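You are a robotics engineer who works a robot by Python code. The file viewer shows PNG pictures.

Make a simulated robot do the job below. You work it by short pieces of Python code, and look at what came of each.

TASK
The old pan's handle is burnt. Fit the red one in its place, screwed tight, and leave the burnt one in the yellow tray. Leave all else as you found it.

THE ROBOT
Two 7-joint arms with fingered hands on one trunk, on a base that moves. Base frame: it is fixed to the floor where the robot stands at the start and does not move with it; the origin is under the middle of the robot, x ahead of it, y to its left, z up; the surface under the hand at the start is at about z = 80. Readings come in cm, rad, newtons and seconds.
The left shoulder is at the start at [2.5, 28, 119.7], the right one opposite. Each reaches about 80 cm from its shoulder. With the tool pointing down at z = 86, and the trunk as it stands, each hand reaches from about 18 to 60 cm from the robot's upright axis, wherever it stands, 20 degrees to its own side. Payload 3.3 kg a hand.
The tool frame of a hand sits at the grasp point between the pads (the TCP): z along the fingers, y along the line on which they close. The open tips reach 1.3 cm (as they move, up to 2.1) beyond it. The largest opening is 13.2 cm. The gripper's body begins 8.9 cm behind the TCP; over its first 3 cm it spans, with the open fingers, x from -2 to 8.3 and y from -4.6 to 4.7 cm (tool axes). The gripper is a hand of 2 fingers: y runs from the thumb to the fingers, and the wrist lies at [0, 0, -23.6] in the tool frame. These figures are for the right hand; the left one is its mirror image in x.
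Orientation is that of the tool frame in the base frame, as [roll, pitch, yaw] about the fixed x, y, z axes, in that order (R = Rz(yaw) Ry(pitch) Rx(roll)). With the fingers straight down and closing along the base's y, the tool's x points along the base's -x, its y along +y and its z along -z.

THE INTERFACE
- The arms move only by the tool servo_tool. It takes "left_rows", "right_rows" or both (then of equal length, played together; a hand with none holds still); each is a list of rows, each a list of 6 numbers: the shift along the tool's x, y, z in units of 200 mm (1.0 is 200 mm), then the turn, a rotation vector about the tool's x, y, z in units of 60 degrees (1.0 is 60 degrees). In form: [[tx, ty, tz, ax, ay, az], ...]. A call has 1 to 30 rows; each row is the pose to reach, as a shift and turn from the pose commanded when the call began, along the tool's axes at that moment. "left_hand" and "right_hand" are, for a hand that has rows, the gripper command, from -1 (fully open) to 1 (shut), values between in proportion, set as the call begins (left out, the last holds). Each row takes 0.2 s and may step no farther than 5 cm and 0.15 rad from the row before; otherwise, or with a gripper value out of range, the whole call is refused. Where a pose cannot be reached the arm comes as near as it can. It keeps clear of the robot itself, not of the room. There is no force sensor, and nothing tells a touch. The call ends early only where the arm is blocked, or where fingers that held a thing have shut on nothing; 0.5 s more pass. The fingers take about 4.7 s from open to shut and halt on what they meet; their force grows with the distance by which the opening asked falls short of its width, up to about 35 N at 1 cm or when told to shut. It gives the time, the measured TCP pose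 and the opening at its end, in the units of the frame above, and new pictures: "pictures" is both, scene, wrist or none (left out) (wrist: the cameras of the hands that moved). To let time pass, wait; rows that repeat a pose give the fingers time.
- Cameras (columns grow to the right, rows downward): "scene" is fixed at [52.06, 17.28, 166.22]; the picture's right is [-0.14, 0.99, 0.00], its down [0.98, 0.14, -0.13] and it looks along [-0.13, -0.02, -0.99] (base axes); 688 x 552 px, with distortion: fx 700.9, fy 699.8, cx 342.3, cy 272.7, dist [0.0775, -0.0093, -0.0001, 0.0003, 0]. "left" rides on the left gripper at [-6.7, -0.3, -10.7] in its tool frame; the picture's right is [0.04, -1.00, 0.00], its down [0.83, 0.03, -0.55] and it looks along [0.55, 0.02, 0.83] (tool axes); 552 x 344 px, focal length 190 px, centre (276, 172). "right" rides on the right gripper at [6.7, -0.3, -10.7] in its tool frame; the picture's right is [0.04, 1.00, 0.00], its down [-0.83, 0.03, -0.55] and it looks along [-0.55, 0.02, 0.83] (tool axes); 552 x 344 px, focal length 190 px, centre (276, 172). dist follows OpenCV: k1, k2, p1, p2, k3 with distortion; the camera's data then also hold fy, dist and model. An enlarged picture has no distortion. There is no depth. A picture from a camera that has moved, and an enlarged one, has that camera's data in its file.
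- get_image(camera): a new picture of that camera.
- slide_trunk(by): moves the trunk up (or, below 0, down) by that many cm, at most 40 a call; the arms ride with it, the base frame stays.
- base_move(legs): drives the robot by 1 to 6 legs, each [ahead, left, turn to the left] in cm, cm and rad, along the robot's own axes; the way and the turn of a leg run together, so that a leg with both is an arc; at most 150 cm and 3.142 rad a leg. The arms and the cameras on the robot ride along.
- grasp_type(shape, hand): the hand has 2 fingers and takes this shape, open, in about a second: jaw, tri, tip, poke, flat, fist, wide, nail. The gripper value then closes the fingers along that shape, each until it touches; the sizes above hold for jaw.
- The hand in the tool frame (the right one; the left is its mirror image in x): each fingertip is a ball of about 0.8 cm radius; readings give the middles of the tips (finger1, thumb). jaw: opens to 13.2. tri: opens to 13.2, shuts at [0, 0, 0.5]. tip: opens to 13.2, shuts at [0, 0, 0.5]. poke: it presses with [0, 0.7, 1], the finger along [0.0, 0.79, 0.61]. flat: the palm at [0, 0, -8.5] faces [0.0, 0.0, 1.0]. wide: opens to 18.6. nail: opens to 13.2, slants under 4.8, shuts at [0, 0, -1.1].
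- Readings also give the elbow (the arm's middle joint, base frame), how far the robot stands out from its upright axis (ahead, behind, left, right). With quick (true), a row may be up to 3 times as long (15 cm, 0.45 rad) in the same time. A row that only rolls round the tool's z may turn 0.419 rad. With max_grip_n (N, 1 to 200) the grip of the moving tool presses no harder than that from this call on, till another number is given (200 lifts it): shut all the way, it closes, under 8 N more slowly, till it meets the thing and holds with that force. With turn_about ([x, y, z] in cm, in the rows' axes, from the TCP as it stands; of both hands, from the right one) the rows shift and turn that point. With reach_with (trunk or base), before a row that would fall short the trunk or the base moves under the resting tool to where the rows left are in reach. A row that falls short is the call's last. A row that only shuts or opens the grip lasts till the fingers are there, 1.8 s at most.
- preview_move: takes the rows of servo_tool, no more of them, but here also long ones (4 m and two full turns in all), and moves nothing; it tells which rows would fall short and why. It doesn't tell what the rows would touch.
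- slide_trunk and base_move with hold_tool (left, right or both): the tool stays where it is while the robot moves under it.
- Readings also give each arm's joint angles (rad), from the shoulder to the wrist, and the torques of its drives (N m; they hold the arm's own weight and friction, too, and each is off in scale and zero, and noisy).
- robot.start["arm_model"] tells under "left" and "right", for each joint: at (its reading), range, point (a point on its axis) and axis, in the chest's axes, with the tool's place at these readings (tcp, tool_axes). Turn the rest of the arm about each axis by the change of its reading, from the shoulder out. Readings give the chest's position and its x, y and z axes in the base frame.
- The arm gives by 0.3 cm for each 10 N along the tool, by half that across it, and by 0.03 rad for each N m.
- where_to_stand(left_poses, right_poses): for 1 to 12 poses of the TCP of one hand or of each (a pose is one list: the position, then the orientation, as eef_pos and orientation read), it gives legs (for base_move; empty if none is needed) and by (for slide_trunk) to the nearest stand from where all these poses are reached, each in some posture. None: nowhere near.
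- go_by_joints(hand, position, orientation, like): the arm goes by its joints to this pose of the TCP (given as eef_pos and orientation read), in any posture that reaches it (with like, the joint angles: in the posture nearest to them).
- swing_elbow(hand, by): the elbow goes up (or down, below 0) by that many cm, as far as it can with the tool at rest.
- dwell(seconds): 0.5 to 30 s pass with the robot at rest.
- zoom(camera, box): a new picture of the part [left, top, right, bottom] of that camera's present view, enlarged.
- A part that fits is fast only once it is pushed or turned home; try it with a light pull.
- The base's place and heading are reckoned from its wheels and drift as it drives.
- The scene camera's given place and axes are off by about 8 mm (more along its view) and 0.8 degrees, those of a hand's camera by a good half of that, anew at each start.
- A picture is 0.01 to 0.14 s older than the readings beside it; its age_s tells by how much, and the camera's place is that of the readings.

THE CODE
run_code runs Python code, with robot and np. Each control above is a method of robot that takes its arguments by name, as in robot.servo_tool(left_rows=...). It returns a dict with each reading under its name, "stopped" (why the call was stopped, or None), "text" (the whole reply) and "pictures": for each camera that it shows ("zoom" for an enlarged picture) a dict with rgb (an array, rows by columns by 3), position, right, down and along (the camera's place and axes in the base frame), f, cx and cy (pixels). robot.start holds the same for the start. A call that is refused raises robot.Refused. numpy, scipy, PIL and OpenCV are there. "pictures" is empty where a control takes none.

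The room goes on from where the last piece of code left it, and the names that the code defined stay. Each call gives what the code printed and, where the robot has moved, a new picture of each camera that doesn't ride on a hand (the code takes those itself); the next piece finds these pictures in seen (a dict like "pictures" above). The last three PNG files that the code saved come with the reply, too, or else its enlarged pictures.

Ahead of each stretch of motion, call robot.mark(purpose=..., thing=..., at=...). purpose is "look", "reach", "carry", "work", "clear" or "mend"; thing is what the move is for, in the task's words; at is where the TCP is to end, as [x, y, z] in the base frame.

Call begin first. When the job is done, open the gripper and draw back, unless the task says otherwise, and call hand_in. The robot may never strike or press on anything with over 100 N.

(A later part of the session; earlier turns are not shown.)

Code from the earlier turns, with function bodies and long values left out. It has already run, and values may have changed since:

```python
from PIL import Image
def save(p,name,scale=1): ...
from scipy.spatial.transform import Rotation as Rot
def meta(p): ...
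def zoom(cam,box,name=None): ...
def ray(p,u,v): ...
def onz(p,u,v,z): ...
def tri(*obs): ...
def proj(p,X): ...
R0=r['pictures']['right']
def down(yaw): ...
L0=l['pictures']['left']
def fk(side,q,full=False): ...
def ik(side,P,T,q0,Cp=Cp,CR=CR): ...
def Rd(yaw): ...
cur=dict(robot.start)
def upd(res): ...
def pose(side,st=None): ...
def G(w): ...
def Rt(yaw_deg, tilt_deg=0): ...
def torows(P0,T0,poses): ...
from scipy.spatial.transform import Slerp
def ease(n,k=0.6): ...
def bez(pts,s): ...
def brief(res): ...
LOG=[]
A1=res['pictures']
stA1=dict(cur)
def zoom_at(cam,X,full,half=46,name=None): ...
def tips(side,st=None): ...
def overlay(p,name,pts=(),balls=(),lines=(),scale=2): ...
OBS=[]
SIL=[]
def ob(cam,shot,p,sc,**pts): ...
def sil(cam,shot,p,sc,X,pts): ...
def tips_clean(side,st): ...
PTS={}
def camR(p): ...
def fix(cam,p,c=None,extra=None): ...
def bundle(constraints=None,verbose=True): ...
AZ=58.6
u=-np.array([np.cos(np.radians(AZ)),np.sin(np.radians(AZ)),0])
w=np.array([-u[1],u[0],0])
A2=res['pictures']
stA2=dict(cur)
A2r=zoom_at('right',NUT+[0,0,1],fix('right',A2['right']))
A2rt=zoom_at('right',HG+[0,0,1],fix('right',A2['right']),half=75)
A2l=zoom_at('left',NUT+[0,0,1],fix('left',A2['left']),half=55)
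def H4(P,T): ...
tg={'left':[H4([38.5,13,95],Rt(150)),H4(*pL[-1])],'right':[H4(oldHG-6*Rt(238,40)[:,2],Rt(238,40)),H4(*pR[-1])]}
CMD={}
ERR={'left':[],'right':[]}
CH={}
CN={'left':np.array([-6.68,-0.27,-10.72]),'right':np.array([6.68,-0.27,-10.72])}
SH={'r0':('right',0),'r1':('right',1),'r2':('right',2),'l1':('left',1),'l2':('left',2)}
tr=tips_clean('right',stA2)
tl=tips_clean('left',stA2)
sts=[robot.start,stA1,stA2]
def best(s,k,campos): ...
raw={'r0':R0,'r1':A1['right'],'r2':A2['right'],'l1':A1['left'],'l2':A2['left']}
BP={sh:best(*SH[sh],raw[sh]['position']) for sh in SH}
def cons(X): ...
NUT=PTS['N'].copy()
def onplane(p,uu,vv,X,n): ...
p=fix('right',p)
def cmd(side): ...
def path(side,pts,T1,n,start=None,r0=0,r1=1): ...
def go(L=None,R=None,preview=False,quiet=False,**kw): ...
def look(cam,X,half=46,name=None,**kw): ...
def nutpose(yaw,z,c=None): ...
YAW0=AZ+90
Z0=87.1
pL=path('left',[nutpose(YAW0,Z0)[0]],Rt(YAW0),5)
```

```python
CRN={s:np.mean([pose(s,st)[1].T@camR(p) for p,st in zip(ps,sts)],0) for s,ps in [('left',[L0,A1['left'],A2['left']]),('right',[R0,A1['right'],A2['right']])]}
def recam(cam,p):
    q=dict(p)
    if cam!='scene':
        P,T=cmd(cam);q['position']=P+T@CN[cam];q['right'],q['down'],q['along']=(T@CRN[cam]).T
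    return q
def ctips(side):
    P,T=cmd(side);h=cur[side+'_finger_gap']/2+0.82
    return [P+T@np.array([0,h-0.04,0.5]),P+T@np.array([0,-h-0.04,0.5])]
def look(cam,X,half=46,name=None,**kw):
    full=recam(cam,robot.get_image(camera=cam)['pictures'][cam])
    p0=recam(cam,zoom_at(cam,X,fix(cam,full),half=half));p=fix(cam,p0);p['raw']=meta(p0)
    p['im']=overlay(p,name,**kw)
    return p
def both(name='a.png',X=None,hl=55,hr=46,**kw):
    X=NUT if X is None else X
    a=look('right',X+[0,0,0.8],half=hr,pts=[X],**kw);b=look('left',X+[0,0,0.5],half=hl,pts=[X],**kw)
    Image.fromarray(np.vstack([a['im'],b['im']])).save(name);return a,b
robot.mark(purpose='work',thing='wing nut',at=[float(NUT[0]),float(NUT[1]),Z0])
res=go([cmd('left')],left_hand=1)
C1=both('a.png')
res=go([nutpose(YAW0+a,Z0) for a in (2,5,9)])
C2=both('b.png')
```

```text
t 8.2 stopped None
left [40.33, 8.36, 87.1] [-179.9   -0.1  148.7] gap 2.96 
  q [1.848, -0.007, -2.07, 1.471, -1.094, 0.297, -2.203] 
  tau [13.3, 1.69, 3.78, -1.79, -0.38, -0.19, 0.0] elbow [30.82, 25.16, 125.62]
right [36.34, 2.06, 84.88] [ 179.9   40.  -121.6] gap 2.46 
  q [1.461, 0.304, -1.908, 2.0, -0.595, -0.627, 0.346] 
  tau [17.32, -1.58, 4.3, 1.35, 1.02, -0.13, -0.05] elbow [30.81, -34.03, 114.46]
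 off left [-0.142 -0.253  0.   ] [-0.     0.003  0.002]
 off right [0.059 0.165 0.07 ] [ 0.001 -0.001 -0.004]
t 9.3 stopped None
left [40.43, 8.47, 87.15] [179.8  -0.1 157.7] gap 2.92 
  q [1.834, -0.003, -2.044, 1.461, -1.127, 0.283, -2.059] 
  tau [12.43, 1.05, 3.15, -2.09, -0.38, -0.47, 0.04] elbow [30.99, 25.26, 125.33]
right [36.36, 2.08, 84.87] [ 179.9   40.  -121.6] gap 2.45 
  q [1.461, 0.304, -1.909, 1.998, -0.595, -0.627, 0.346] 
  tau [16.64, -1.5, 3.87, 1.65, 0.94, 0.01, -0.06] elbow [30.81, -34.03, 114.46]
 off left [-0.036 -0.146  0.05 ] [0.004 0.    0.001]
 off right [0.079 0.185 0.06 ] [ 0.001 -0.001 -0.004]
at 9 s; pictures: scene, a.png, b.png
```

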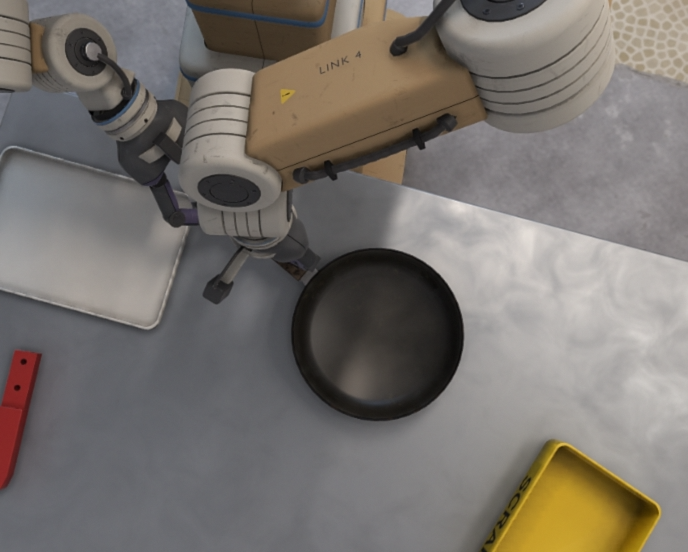

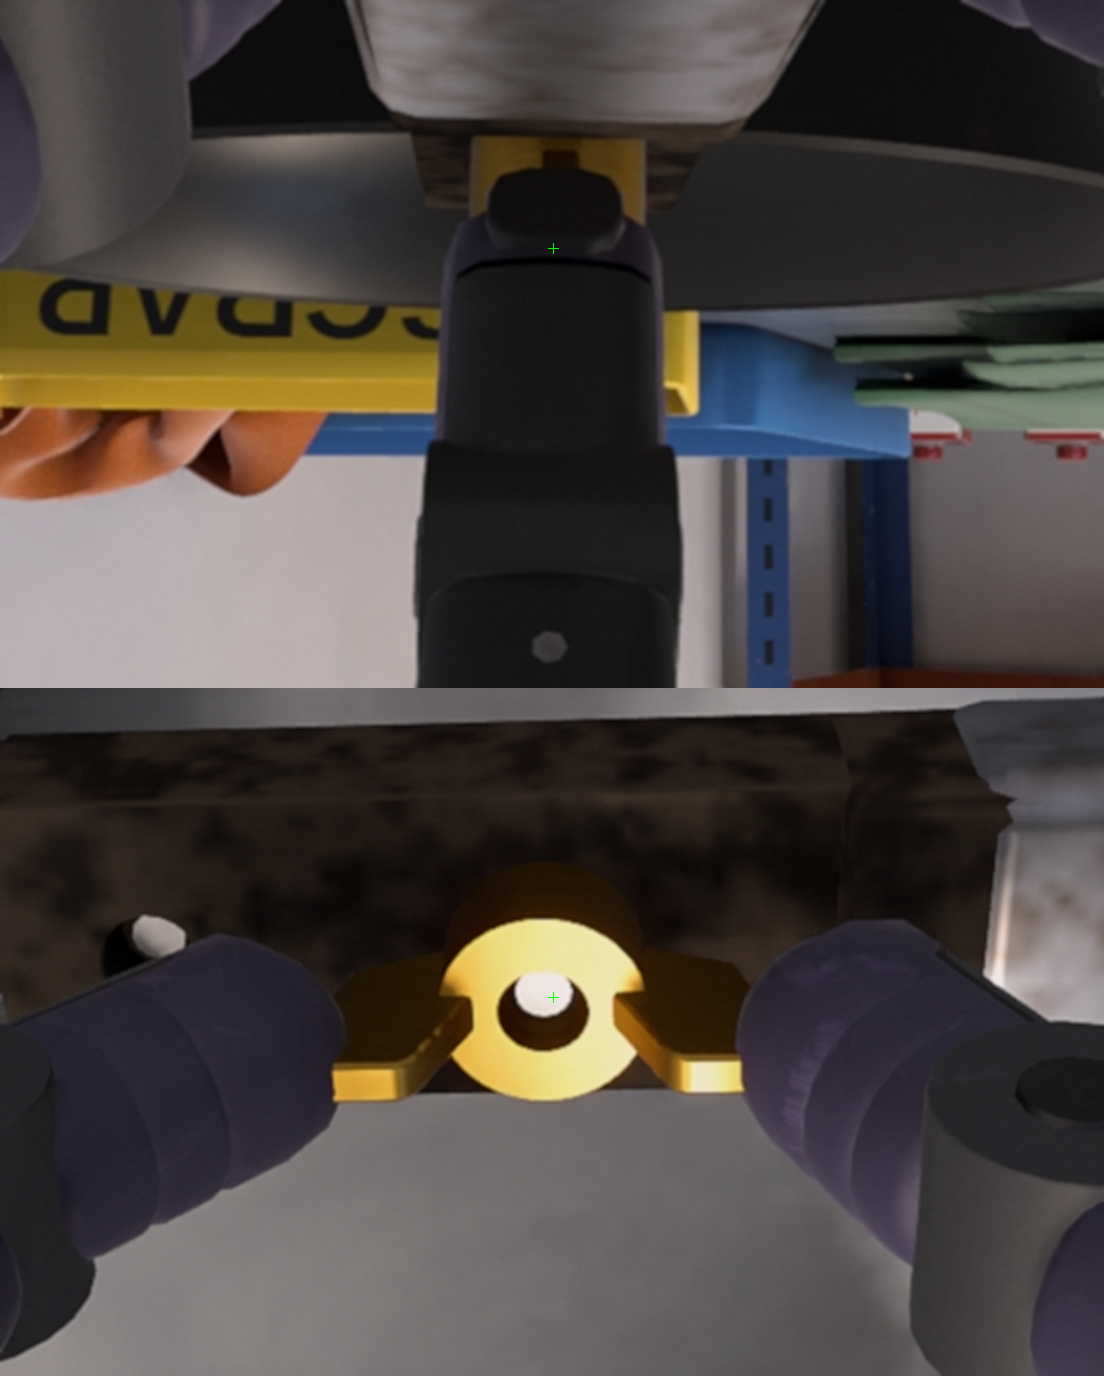

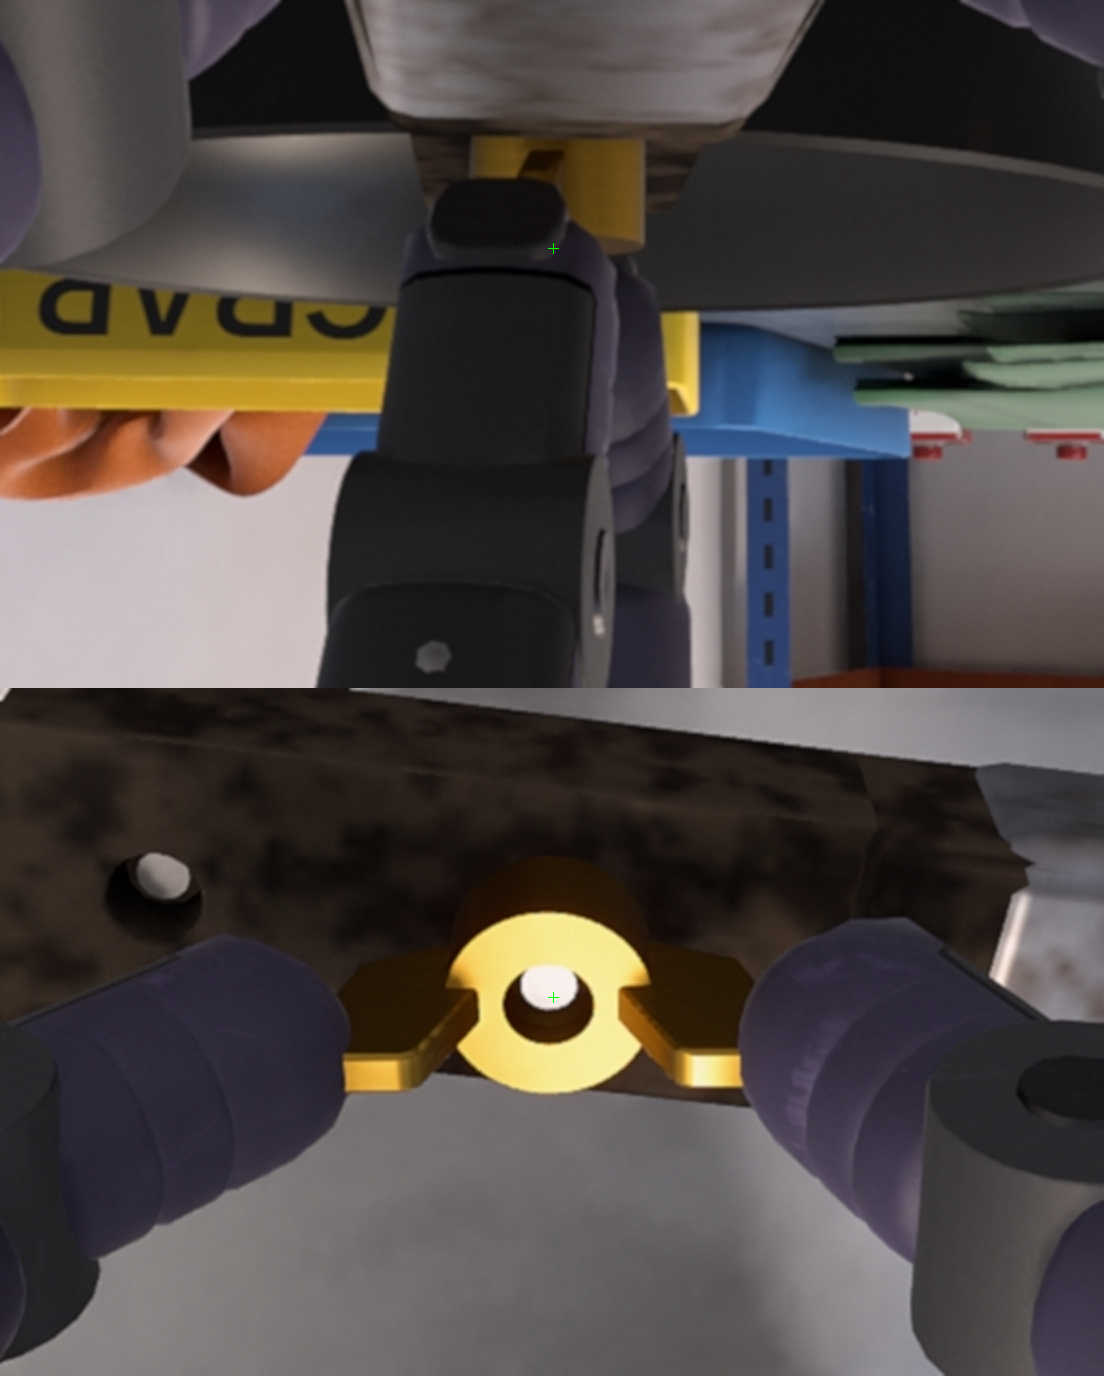

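```python
def twist(y0,y1,z0,z1,n,c=None,k=0.4): return [nutpose(y0+(y1-y0)*s,z0+(z1-z0)*s,c) for s in ease(n,k)]
rows=twist(YAW0+9,YAW0+90,Z0,Z0+0.02,6)
go(twist(YAW0+9,YAW0+290,Z0,Z0+0.05,20),preview=True)
res=go(rows)
C3=both('a.png')
```

```text
left hand would fall short: row 13, 14, 15, 16, 17, 18, 19, 20 (row 13: joint 3, 7 at its end (1 is at the shoulder); short by 0.1 cm and 1.676 rad; another posture of the arm reaches the last pose; with reach_with the robot looks for a place from which the rows are in reach)
left fingertips at the last pose, as now bent (base frame): [[42.6, 8.0, 86.7], [38.4, 8.8, 86.9]]
t 11.0 stopped None
left [40.42, 8.46, 87.14] [ 179.9   -0.1 -121.4] gap 2.92 
  q [1.773, 0.021, -1.941, 1.435, -1.229, 0.223, -0.698] 
  tau [12.6, -0.15, 4.54, -1.21, 0.34, 0.02, 0.03] elbow [31.34, 25.96, 124.02]
right [36.33, 2.06, 84.89] [ 179.9   40.  -121.6] gap 2.46 
  q [1.475, 0.298, -1.927, 2.002, -0.583, -0.625, 0.356] 
  tau [17.66, -1.08, 4.6, 1.41, 1.16, -0.12, -0.04] elbow [31.04, -33.94, 115.29]
 off left [ 0.003 -0.14   0.02 ] [-0.     0.003  0.001]
 off right [0.049 0.165 0.08 ] [ 0.001 -0.001 -0.004]
at 11 s; pictures: scene, a.png
```

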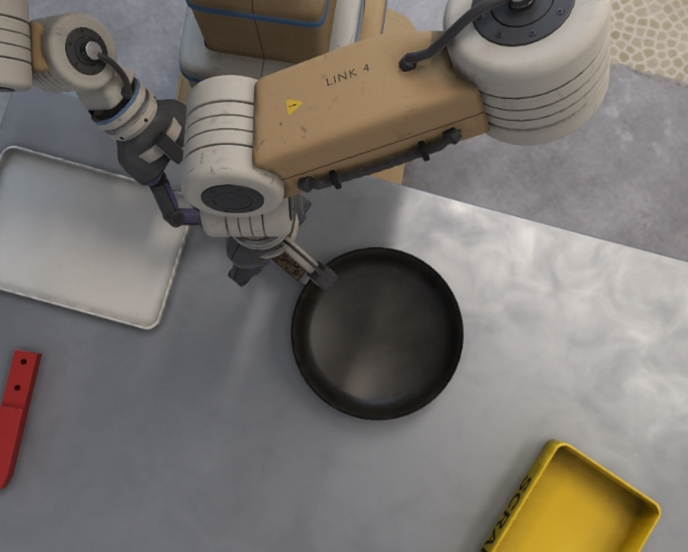

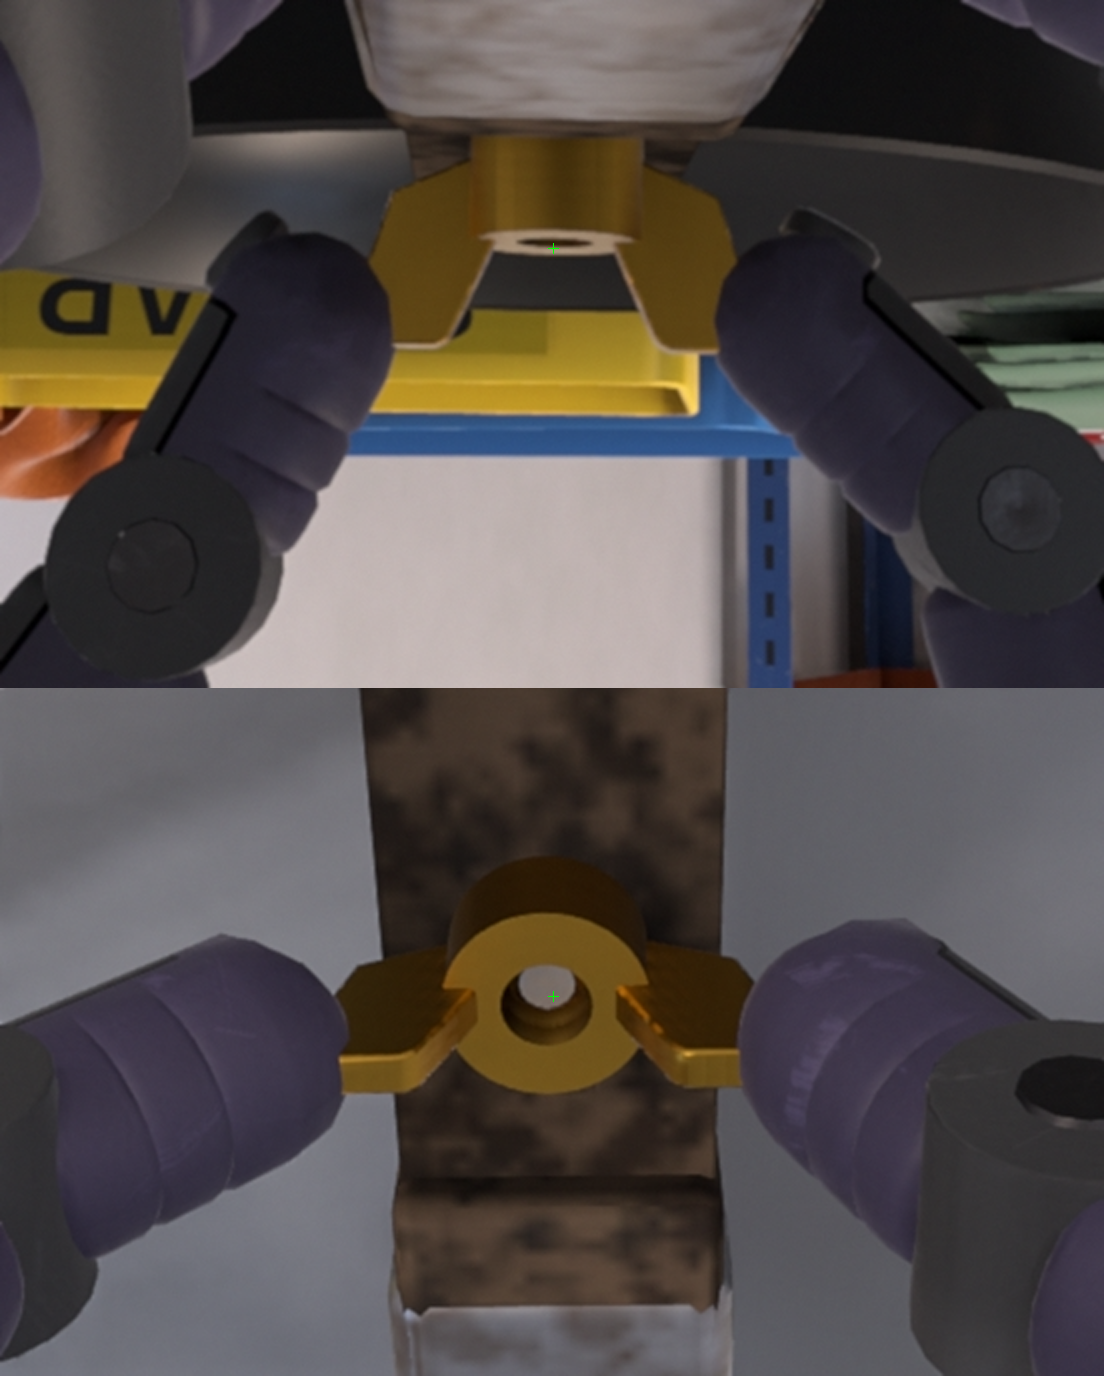

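```python
def torows(P0,T0,poses):
    out=[];prev=np.zeros(3)
    for P,T in poses:
        rv=Rot.from_matrix(T0.T@T).as_rotvec();a=np.linalg.norm(rv)
        ax=rv/a if a>1e-6 else (prev/np.linalg.norm(prev) if np.linalg.norm(prev)>1e-6 else np.array([0,0,1.]))
        rv=min([rv+k*2*np.pi*ax for k in (-1,0,1)],key=lambda v:np.linalg.norm(v-prev));prev=rv
        out.append(list(map(float,np.r_[T0.T@(np.array(P)-P0)/20,rv/np.radians(60)])))
    return out
go(twist(YAW0+90,475,Z0,Z0+0.05,24,k=0),preview=True)
go(twist(YAW0+90,80,Z0,Z0+0.05,16,k=0),preview=True)
```

```text
left hand would fall short: row 23, 24 (row 23: joint 5, 7 at its end (1 is at the shoulder); short by 0.2 cm and 0.105 rad; another posture of the arm reaches the last pose; with reach_with the robot looks for a place from which the rows are in reach)
left fingertips at the last pose, as now bent (base frame): [[42.4, 9.4, 86.7], [38.5, 7.5, 86.9]]
left hand would fall short: row 16 (row 16: joint 3, 7 at its end (1 is at the shoulder); short by 0.1 cm and 0.07 rad; another posture of the arm reaches the last pose; with reach_with the robot looks for a place from which the rows are in reach)
left fingertips at the last pose, as now bent (base frame): [[42.6, 8.0, 86.7], [38.4, 8.8, 86.9]]
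at 11 s; pictures: scene
```

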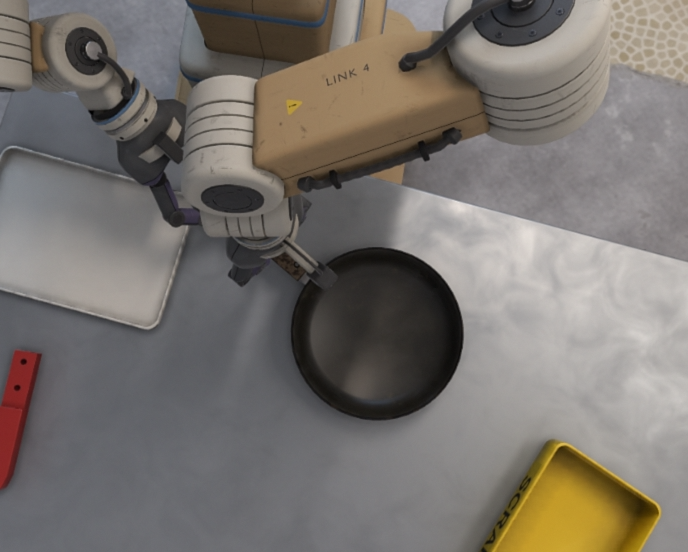

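```python
res=go(twist(YAW0+90,YAW0+270,Z0+0.02,Z0+0.09,11))
C4=both('a.png');print(cur['chest position'])
```

```text
t 13.5 stopped None
left [40.47, 8.26, 87.61] [179.9   0.1  58.7] gap 2.56 
  q [1.778, 0.024, -1.93, 1.435, -1.239, 0.223, 2.442] 
  tau [9.33, 0.86, 2.48, -0.74, -0.29, -0.21, 0.1] elbow [31.45, 26.23, 124.25]
right [36.32, 2.04, 84.83] [ 179.8   40.  -121.7] gap 2.46 
  q [1.471, 0.298, -1.927, 1.997, -0.579, -0.623, 0.351] 
  tau [19.16, -1.46, 5.1, 1.82, 1.36, -0.23, -0.03] elbow [30.78, -34.09, 115.08]
 off left [-0.015 -0.298  0.42 ] [-0.003 -0.001  0.001]
 off right [0.039 0.145 0.02 ] [ 0.001  0.001 -0.004]
[1.11, -0.07, 119.63]
at 14 s; pictures: scene, a.png
```

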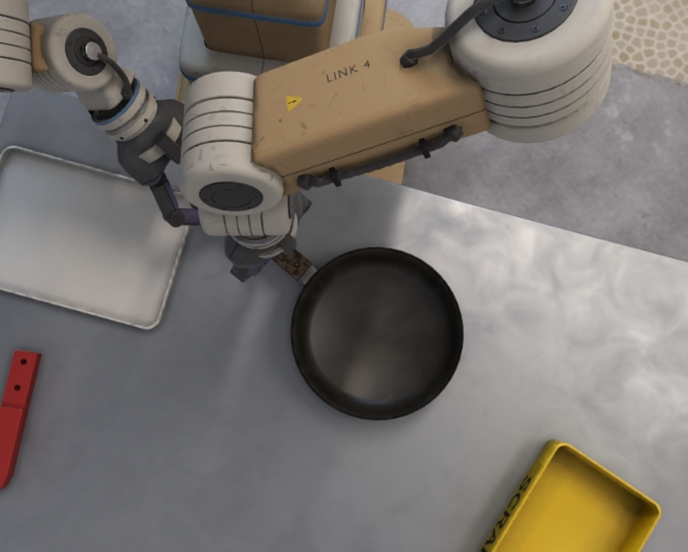

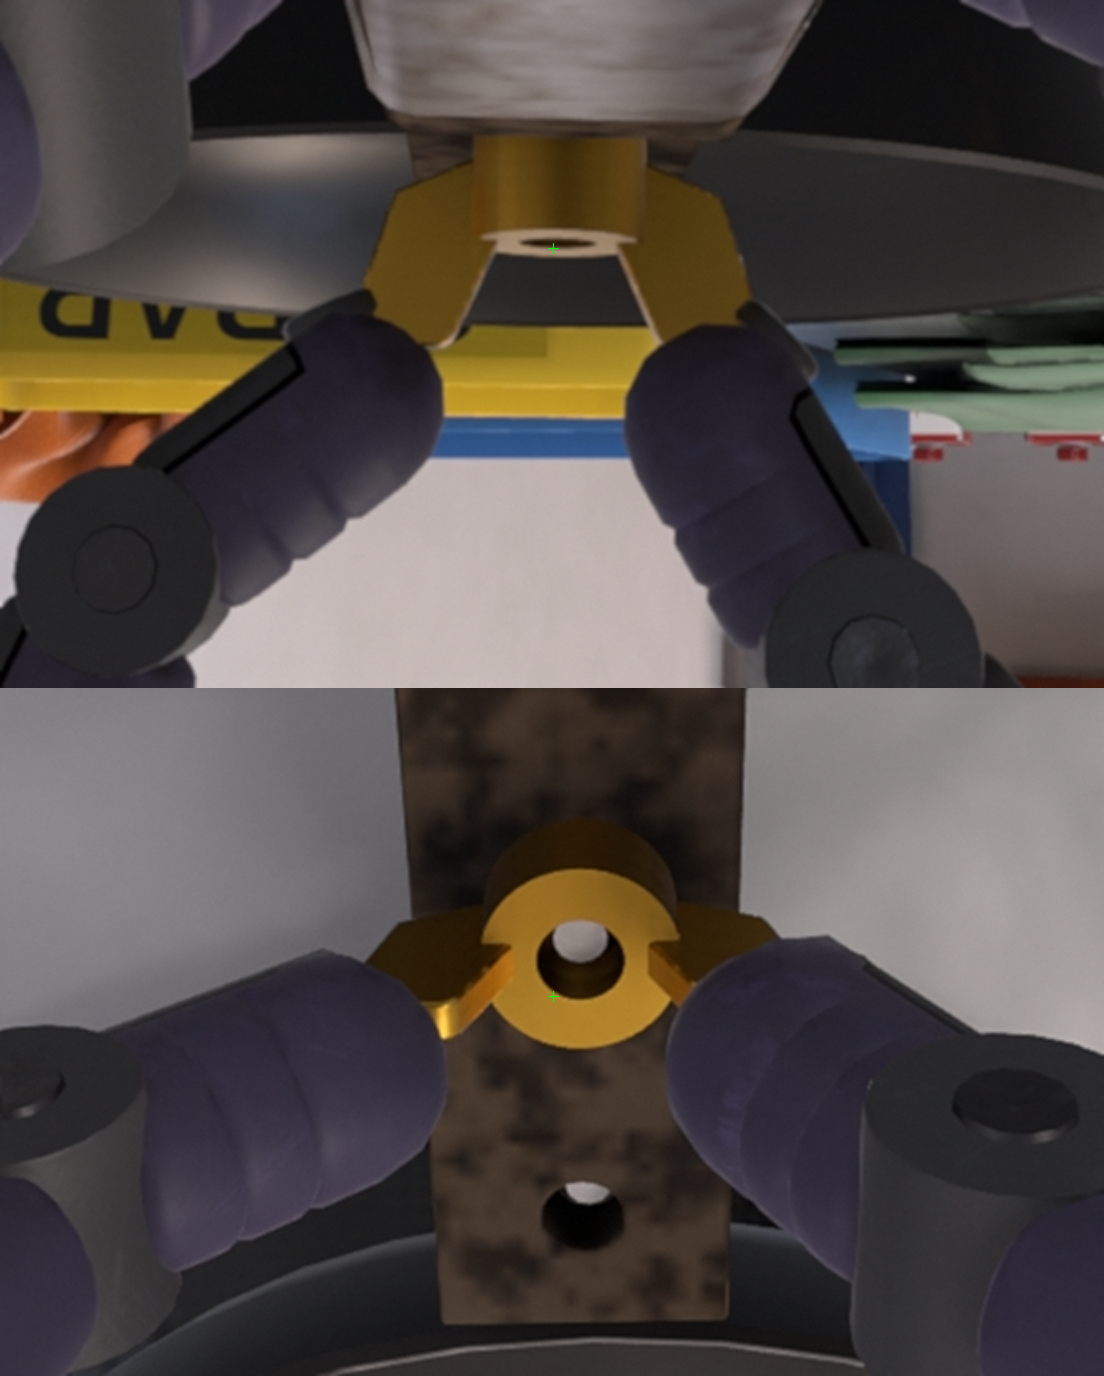

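```python
robot.mark(purpose='work',thing='wing nut',at=[float(NUT[0]),float(NUT[1]),86.95])
res=go([nutpose(YAW0+270,87.5)],left_hand=G(4.2),max_grip_n=10)
res=go([nutpose(YAW0+270,87.5)],quiet=True) if cur['left_finger_gap']<3.7 else res
print(cur['left_finger_gap'])
rows=twist(YAW0+270,YAW0+90,87.5,87.5,10)
for i,z in [(-3,87.4),(-2,87.15),(-1,86.95)]: rows[i][0][2]=z
res=go(rows)
C5=both('a.png')
```

```text
t 14.3 stopped None
left [40.25, 8.51, 87.65] [-180.     0.2   58.7] gap 4.32 
  q [1.778, 0.026, -1.929, 1.44, -1.241, 0.223, 2.442] 
  tau [12.49, 0.51, 4.5, -0.97, 0.13, -0.08, 0.0] elbow [31.13, 26.09, 123.82]
right [36.22, 2.0, 84.97] [ 180.    40.  -121.6] gap 2.46 
  q [1.475, 0.298, -1.927, 2.0, -0.583, -0.625, 0.354] 
  tau [18.06, -0.83, 3.99, 1.6, 0.9, -0.21, 0.08] elbow [30.84, -33.89, 115.17]
 off left [-0.235 -0.048  0.15 ] [-0.002  0.002  0.001]
 off right [-0.061  0.105  0.16 ] [ 0.    -0.001 -0.005]
4.32
Traceback (most recent call last):
  File "code20", line 7, in <module>
    res=go(rows)
  File "code15", line 12, in go
    res=upd(robot.servo_tool(**a,**kw));LOG.append(res)
            ~~~~~~~~~~~~~~~~^^^^^^^^^^
Refused: row 9 steps farther than a row can; nothing moved
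at 14 s; pictures: scene
```

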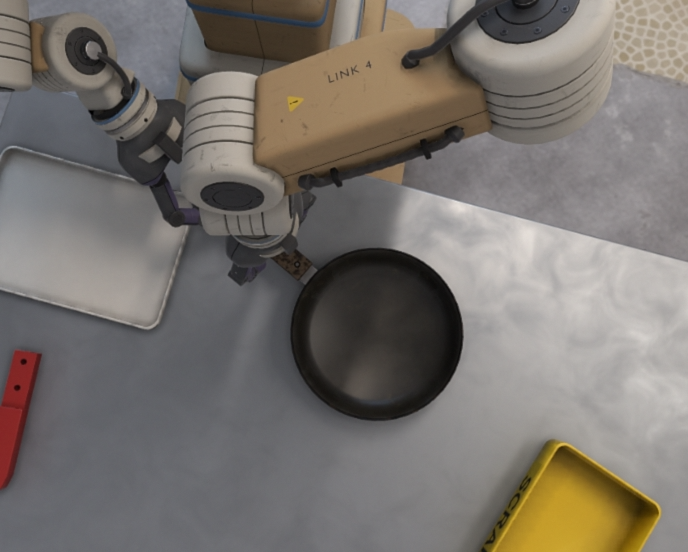

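```python
C5=both('a.png',balls=ctips('left'))
```

```text
at 14 s; pictures: a.png
```

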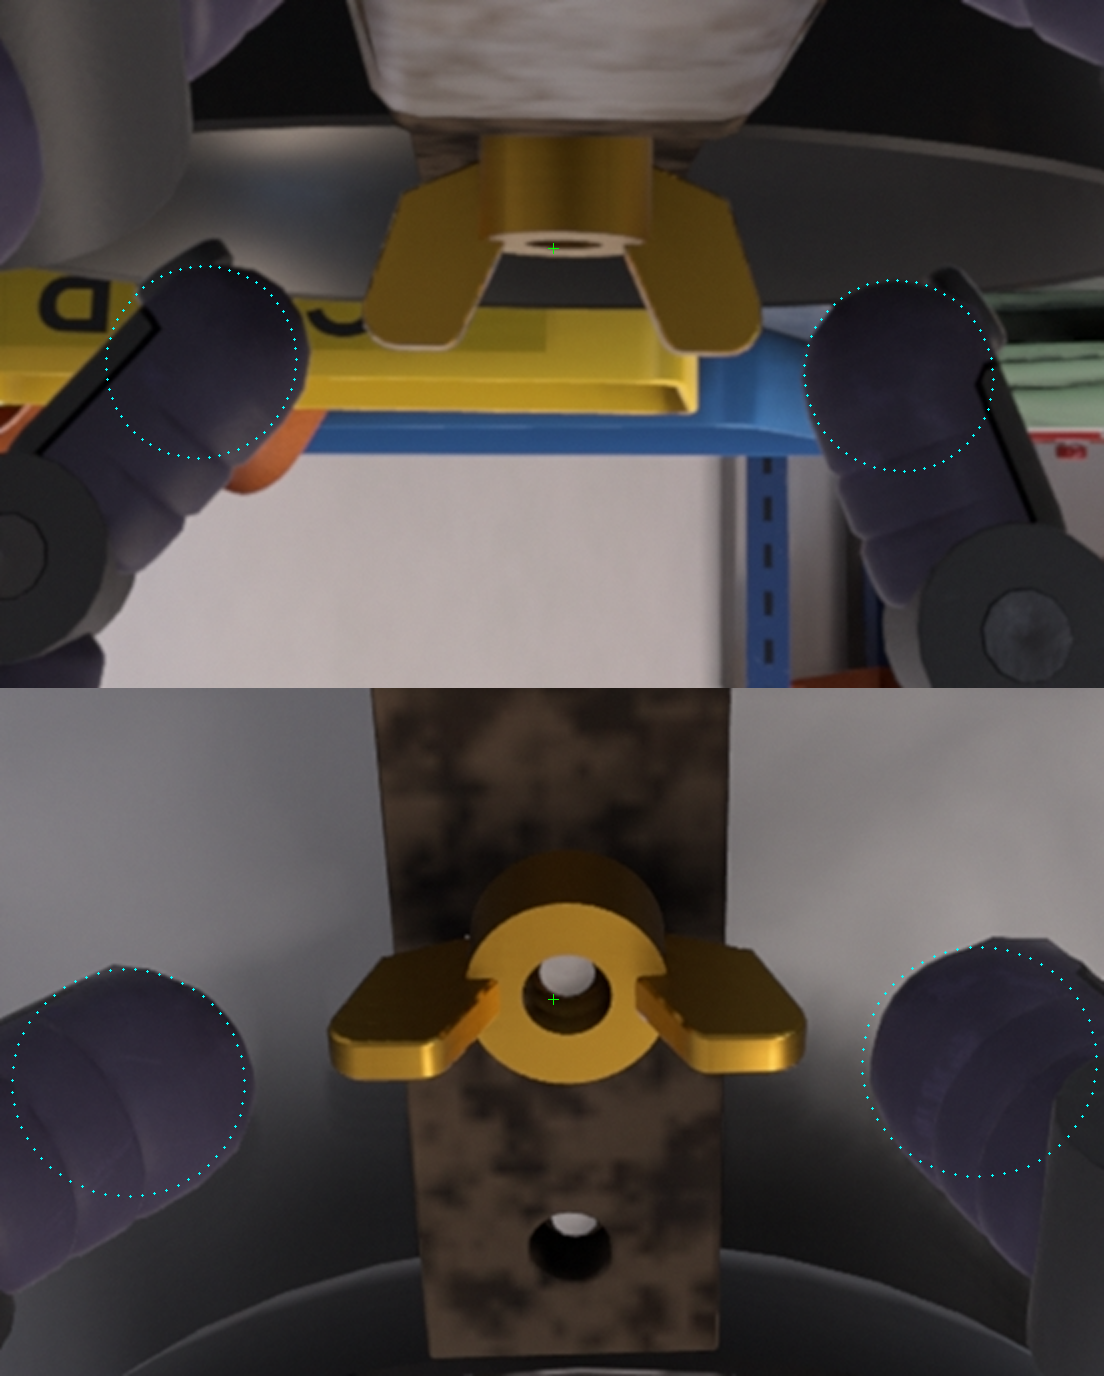

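```python
NUT=NUT-0.07*w
rows=twist(YAW0+270,YAW0+90,87.5,87.5,11)
for i,z in enumerate([87.5,87.5,87.5,87.45,87.4,87.32,87.24,87.16,87.08,87.0,86.92]): rows[i][0][2]=z
res=go(rows,left_hand=G(3.9),quiet=True)
C6=both('a.png',balls=ctips('left'))
res=go([cmd('left')],left_hand=1,max_grip_n=10)
C7=both('b.png',balls=ctips('left'))
```

```text
t 18.3 stopped None
left [40.28, 8.55, 86.93] [ 179.9    0.  -121.5] gap 2.97 
  q [1.944, -0.059, -2.243, 1.518, -0.895, 0.377, -0.531] 
  tau [13.43, 1.75, 4.32, -1.83, 0.11, 0.05, 0.05] elbow [30.6, 24.17, 127.56]
right [36.22, 1.98, 84.95] [-180.    40.  -121.6] gap 2.46 
  q [1.475, 0.298, -1.927, 2.002, -0.585, -0.627, 0.356] 
  tau [17.25, -1.1, 4.06, 1.58, 0.95, -0.17, 0.02] elbow [30.84, -33.89, 115.17]
 off left [-0.077 -0.086  0.01 ] [ 0.001  0.002 -0.002]
 off right [-0.061  0.085  0.14 ] [-0.    -0.002 -0.005]
at 18 s; pictures: scene, a.png, b.png
```

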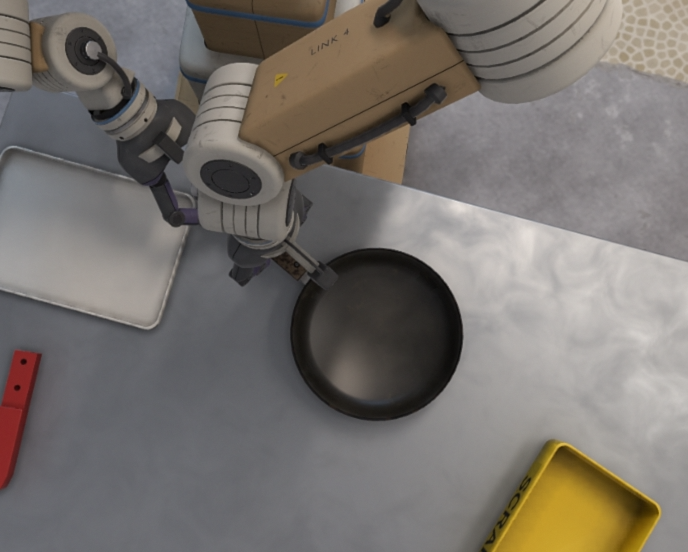

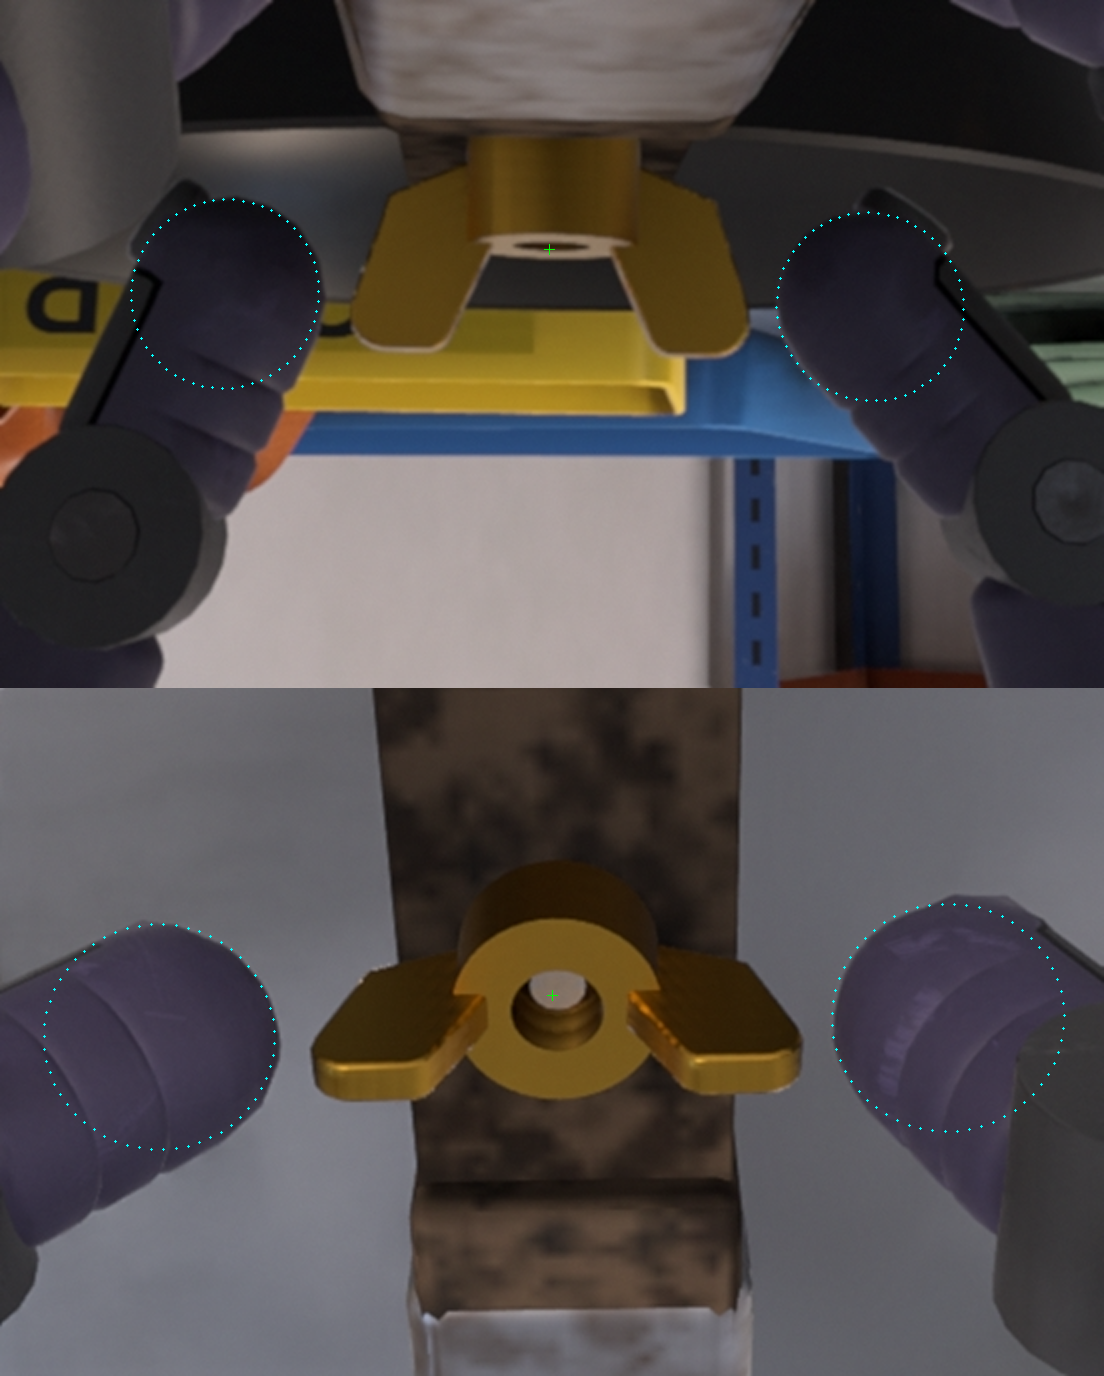

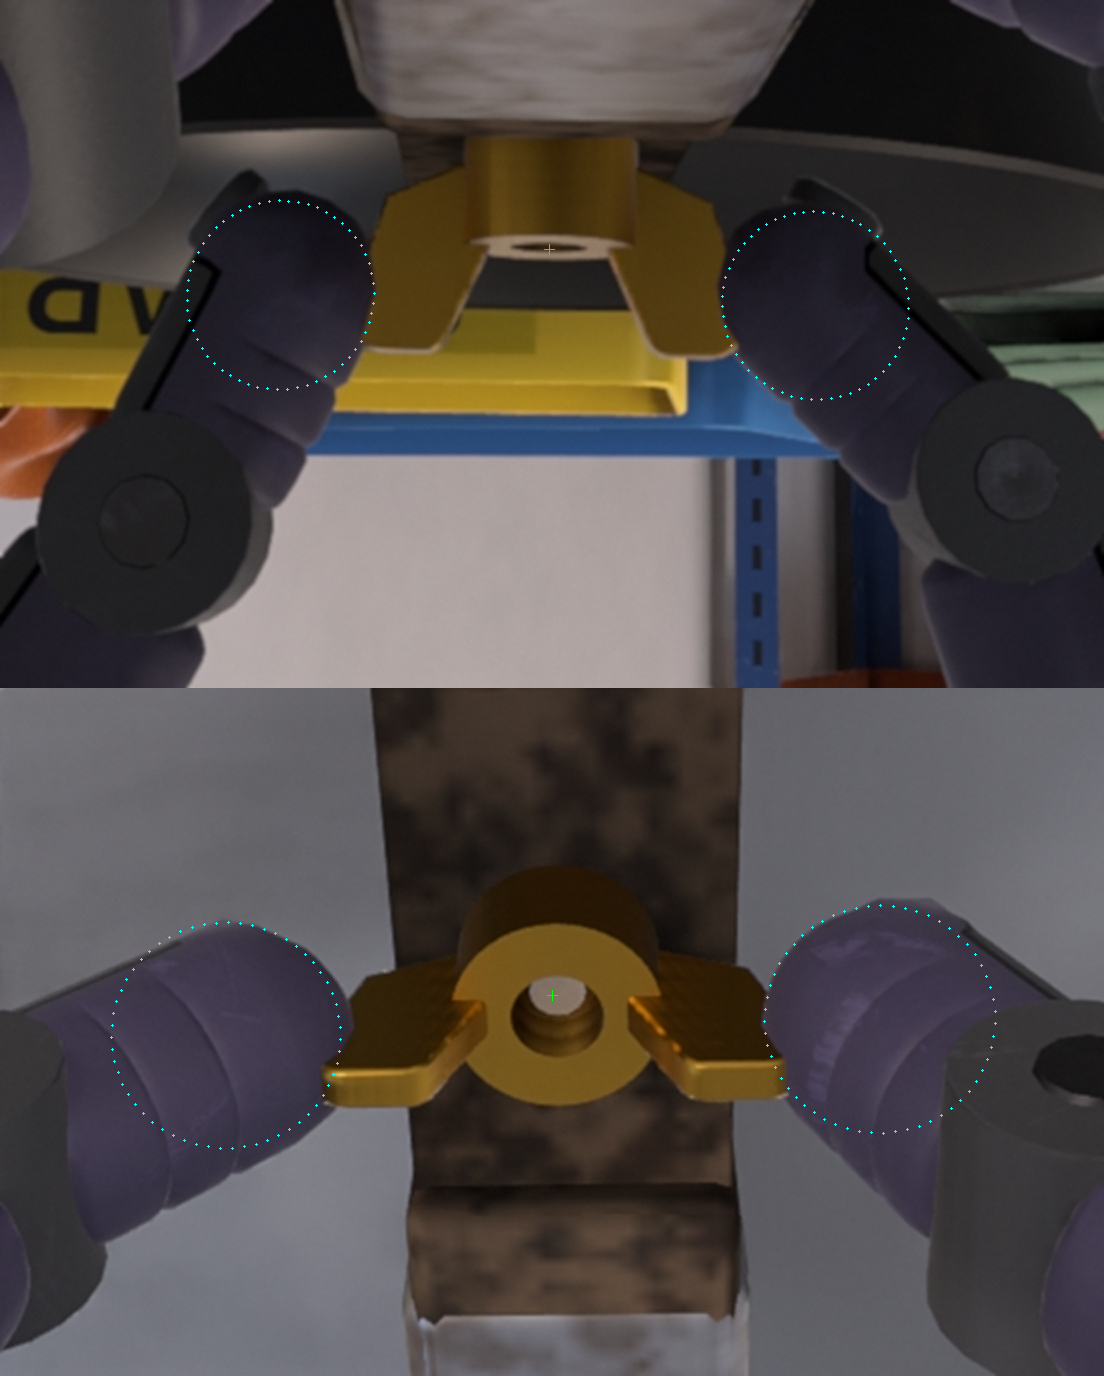

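```python
rows=twist(YAW0+90,YAW0+270,86.98,87.08,11)
res=go(rows)
C8=both('a.png',balls=ctips('left'))
```

```text
t 20.9 stopped None
left [40.4, 8.37, 86.96] [-179.7    0.1   58.5] gap 2.9 
  q [1.752, 0.024, -1.909, 1.419, -1.264, 0.204, 2.421] 
  tau [13.44, 1.2, 4.91, -1.03, -0.45, -0.27, 0.09] elbow [31.32, 26.31, 123.09]
right [36.23, 2.0, 84.96] [-180.    40.  -121.6] gap 2.46 
  q [1.477, 0.298, -1.925, 2.004, -0.586, -0.627, 0.358] 
  tau [17.01, -0.6, 3.53, 1.39, 0.74, 0.0, -0.05] elbow [30.84, -33.89, 115.17]
 off left [-0.025 -0.224 -0.12 ] [ 0.001  0.006 -0.002]
 off right [-0.051  0.105  0.15 ] [-0.    -0.002 -0.005]
at 21 s; pictures: scene, a.png
```

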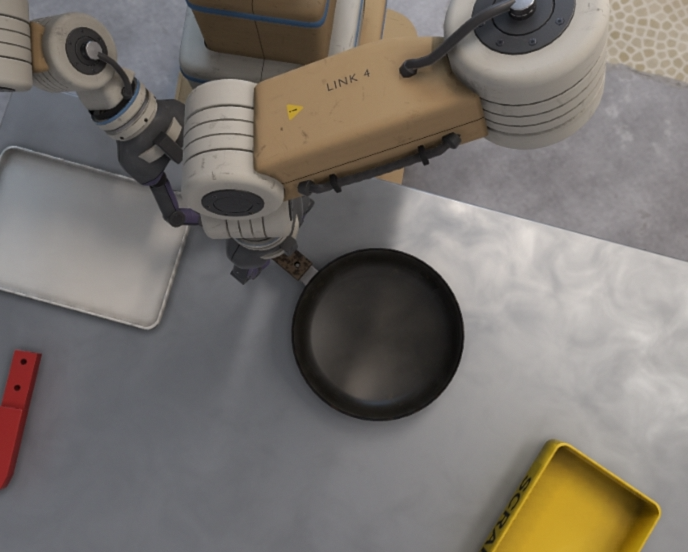

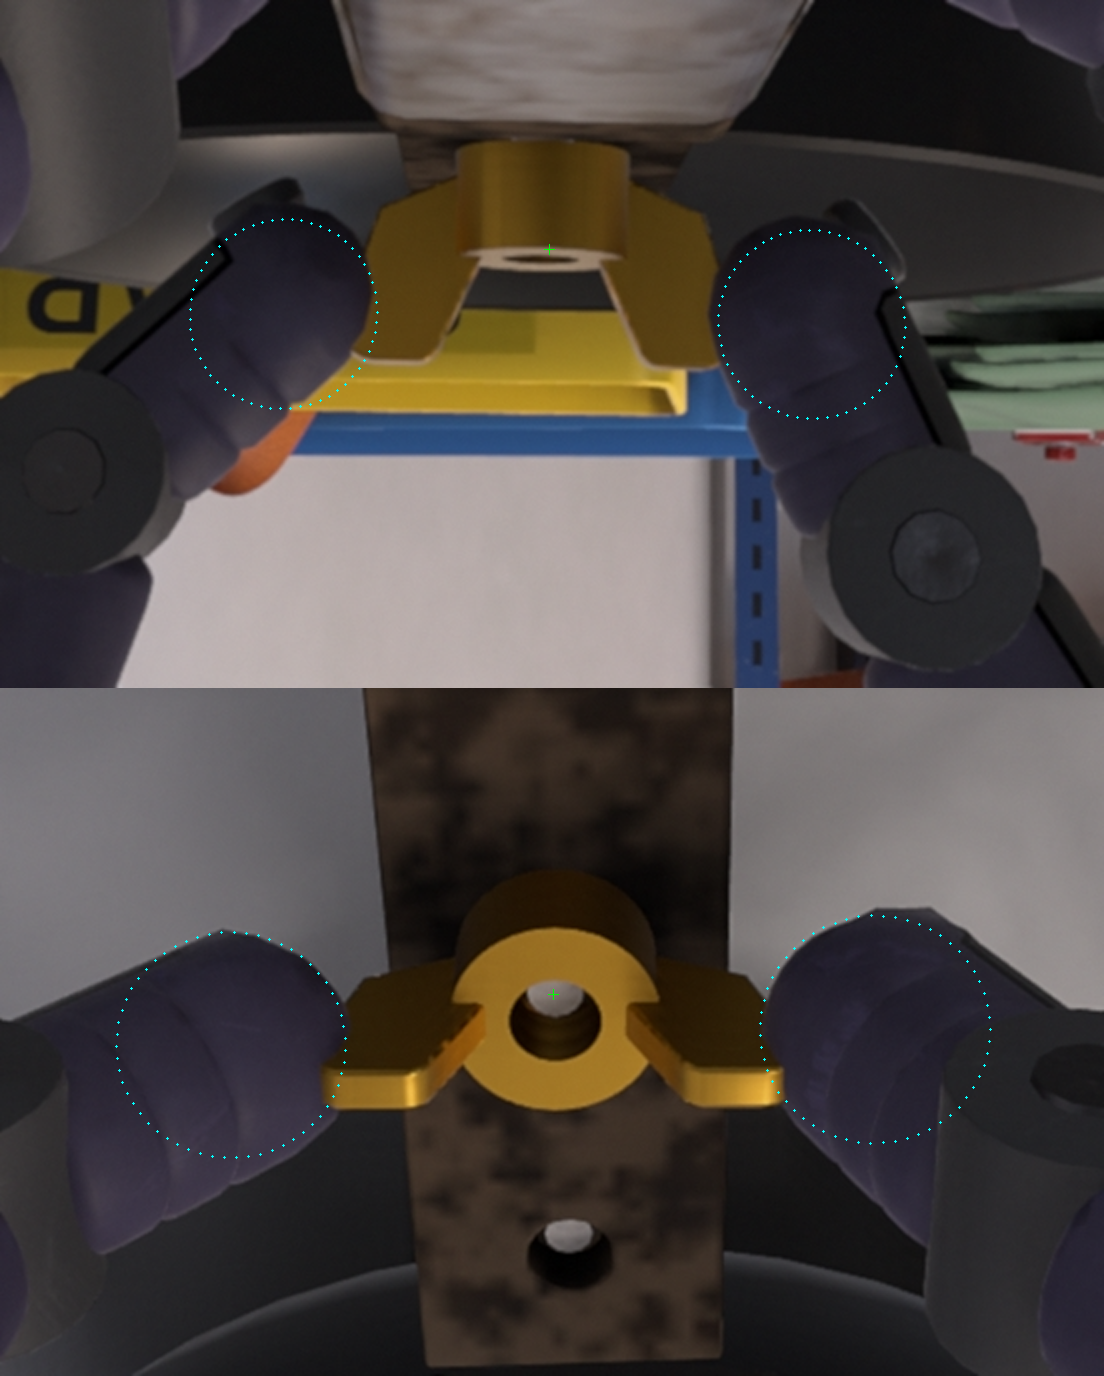

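```python
YH,YL=453,93
res=go(twist(YAW0+270,YH,87.08,87.06,4),quiet=True);print(cur['left_joint angles'])
TURN=450+YH-(YAW0+270)
def back(y0,y1,z0,z1,n,lift=0.4):
    rows=twist(y0,y1,z0,z1,n,k=0.5)
    for i in range(n): rows[i][0][2]+=lift*min(1,(n-1-i)/6)
    return rows
res=go([nutpose(YH,87.06)],left_hand=G(3.9),quiet=True);print(cur['left_finger_gap'])
rows=back(YH,YL,87.06,87.06,20)
for i in range(4): rows[i][0][2]=87.06+0.08*(i+1)
go(rows,preview=True)
C9=both('a.png',balls=ctips('left'))
```

```text
[1.724, 0.03, -1.868, 1.403, -1.306, 0.176, 3.004]
3.82
every row is in reach
left fingertips at the last pose, as now bent (base frame): [[43.1, 8.6, 86.6], [37.6, 8.3, 86.6]]
at 23 s; pictures: scene, a.png
```

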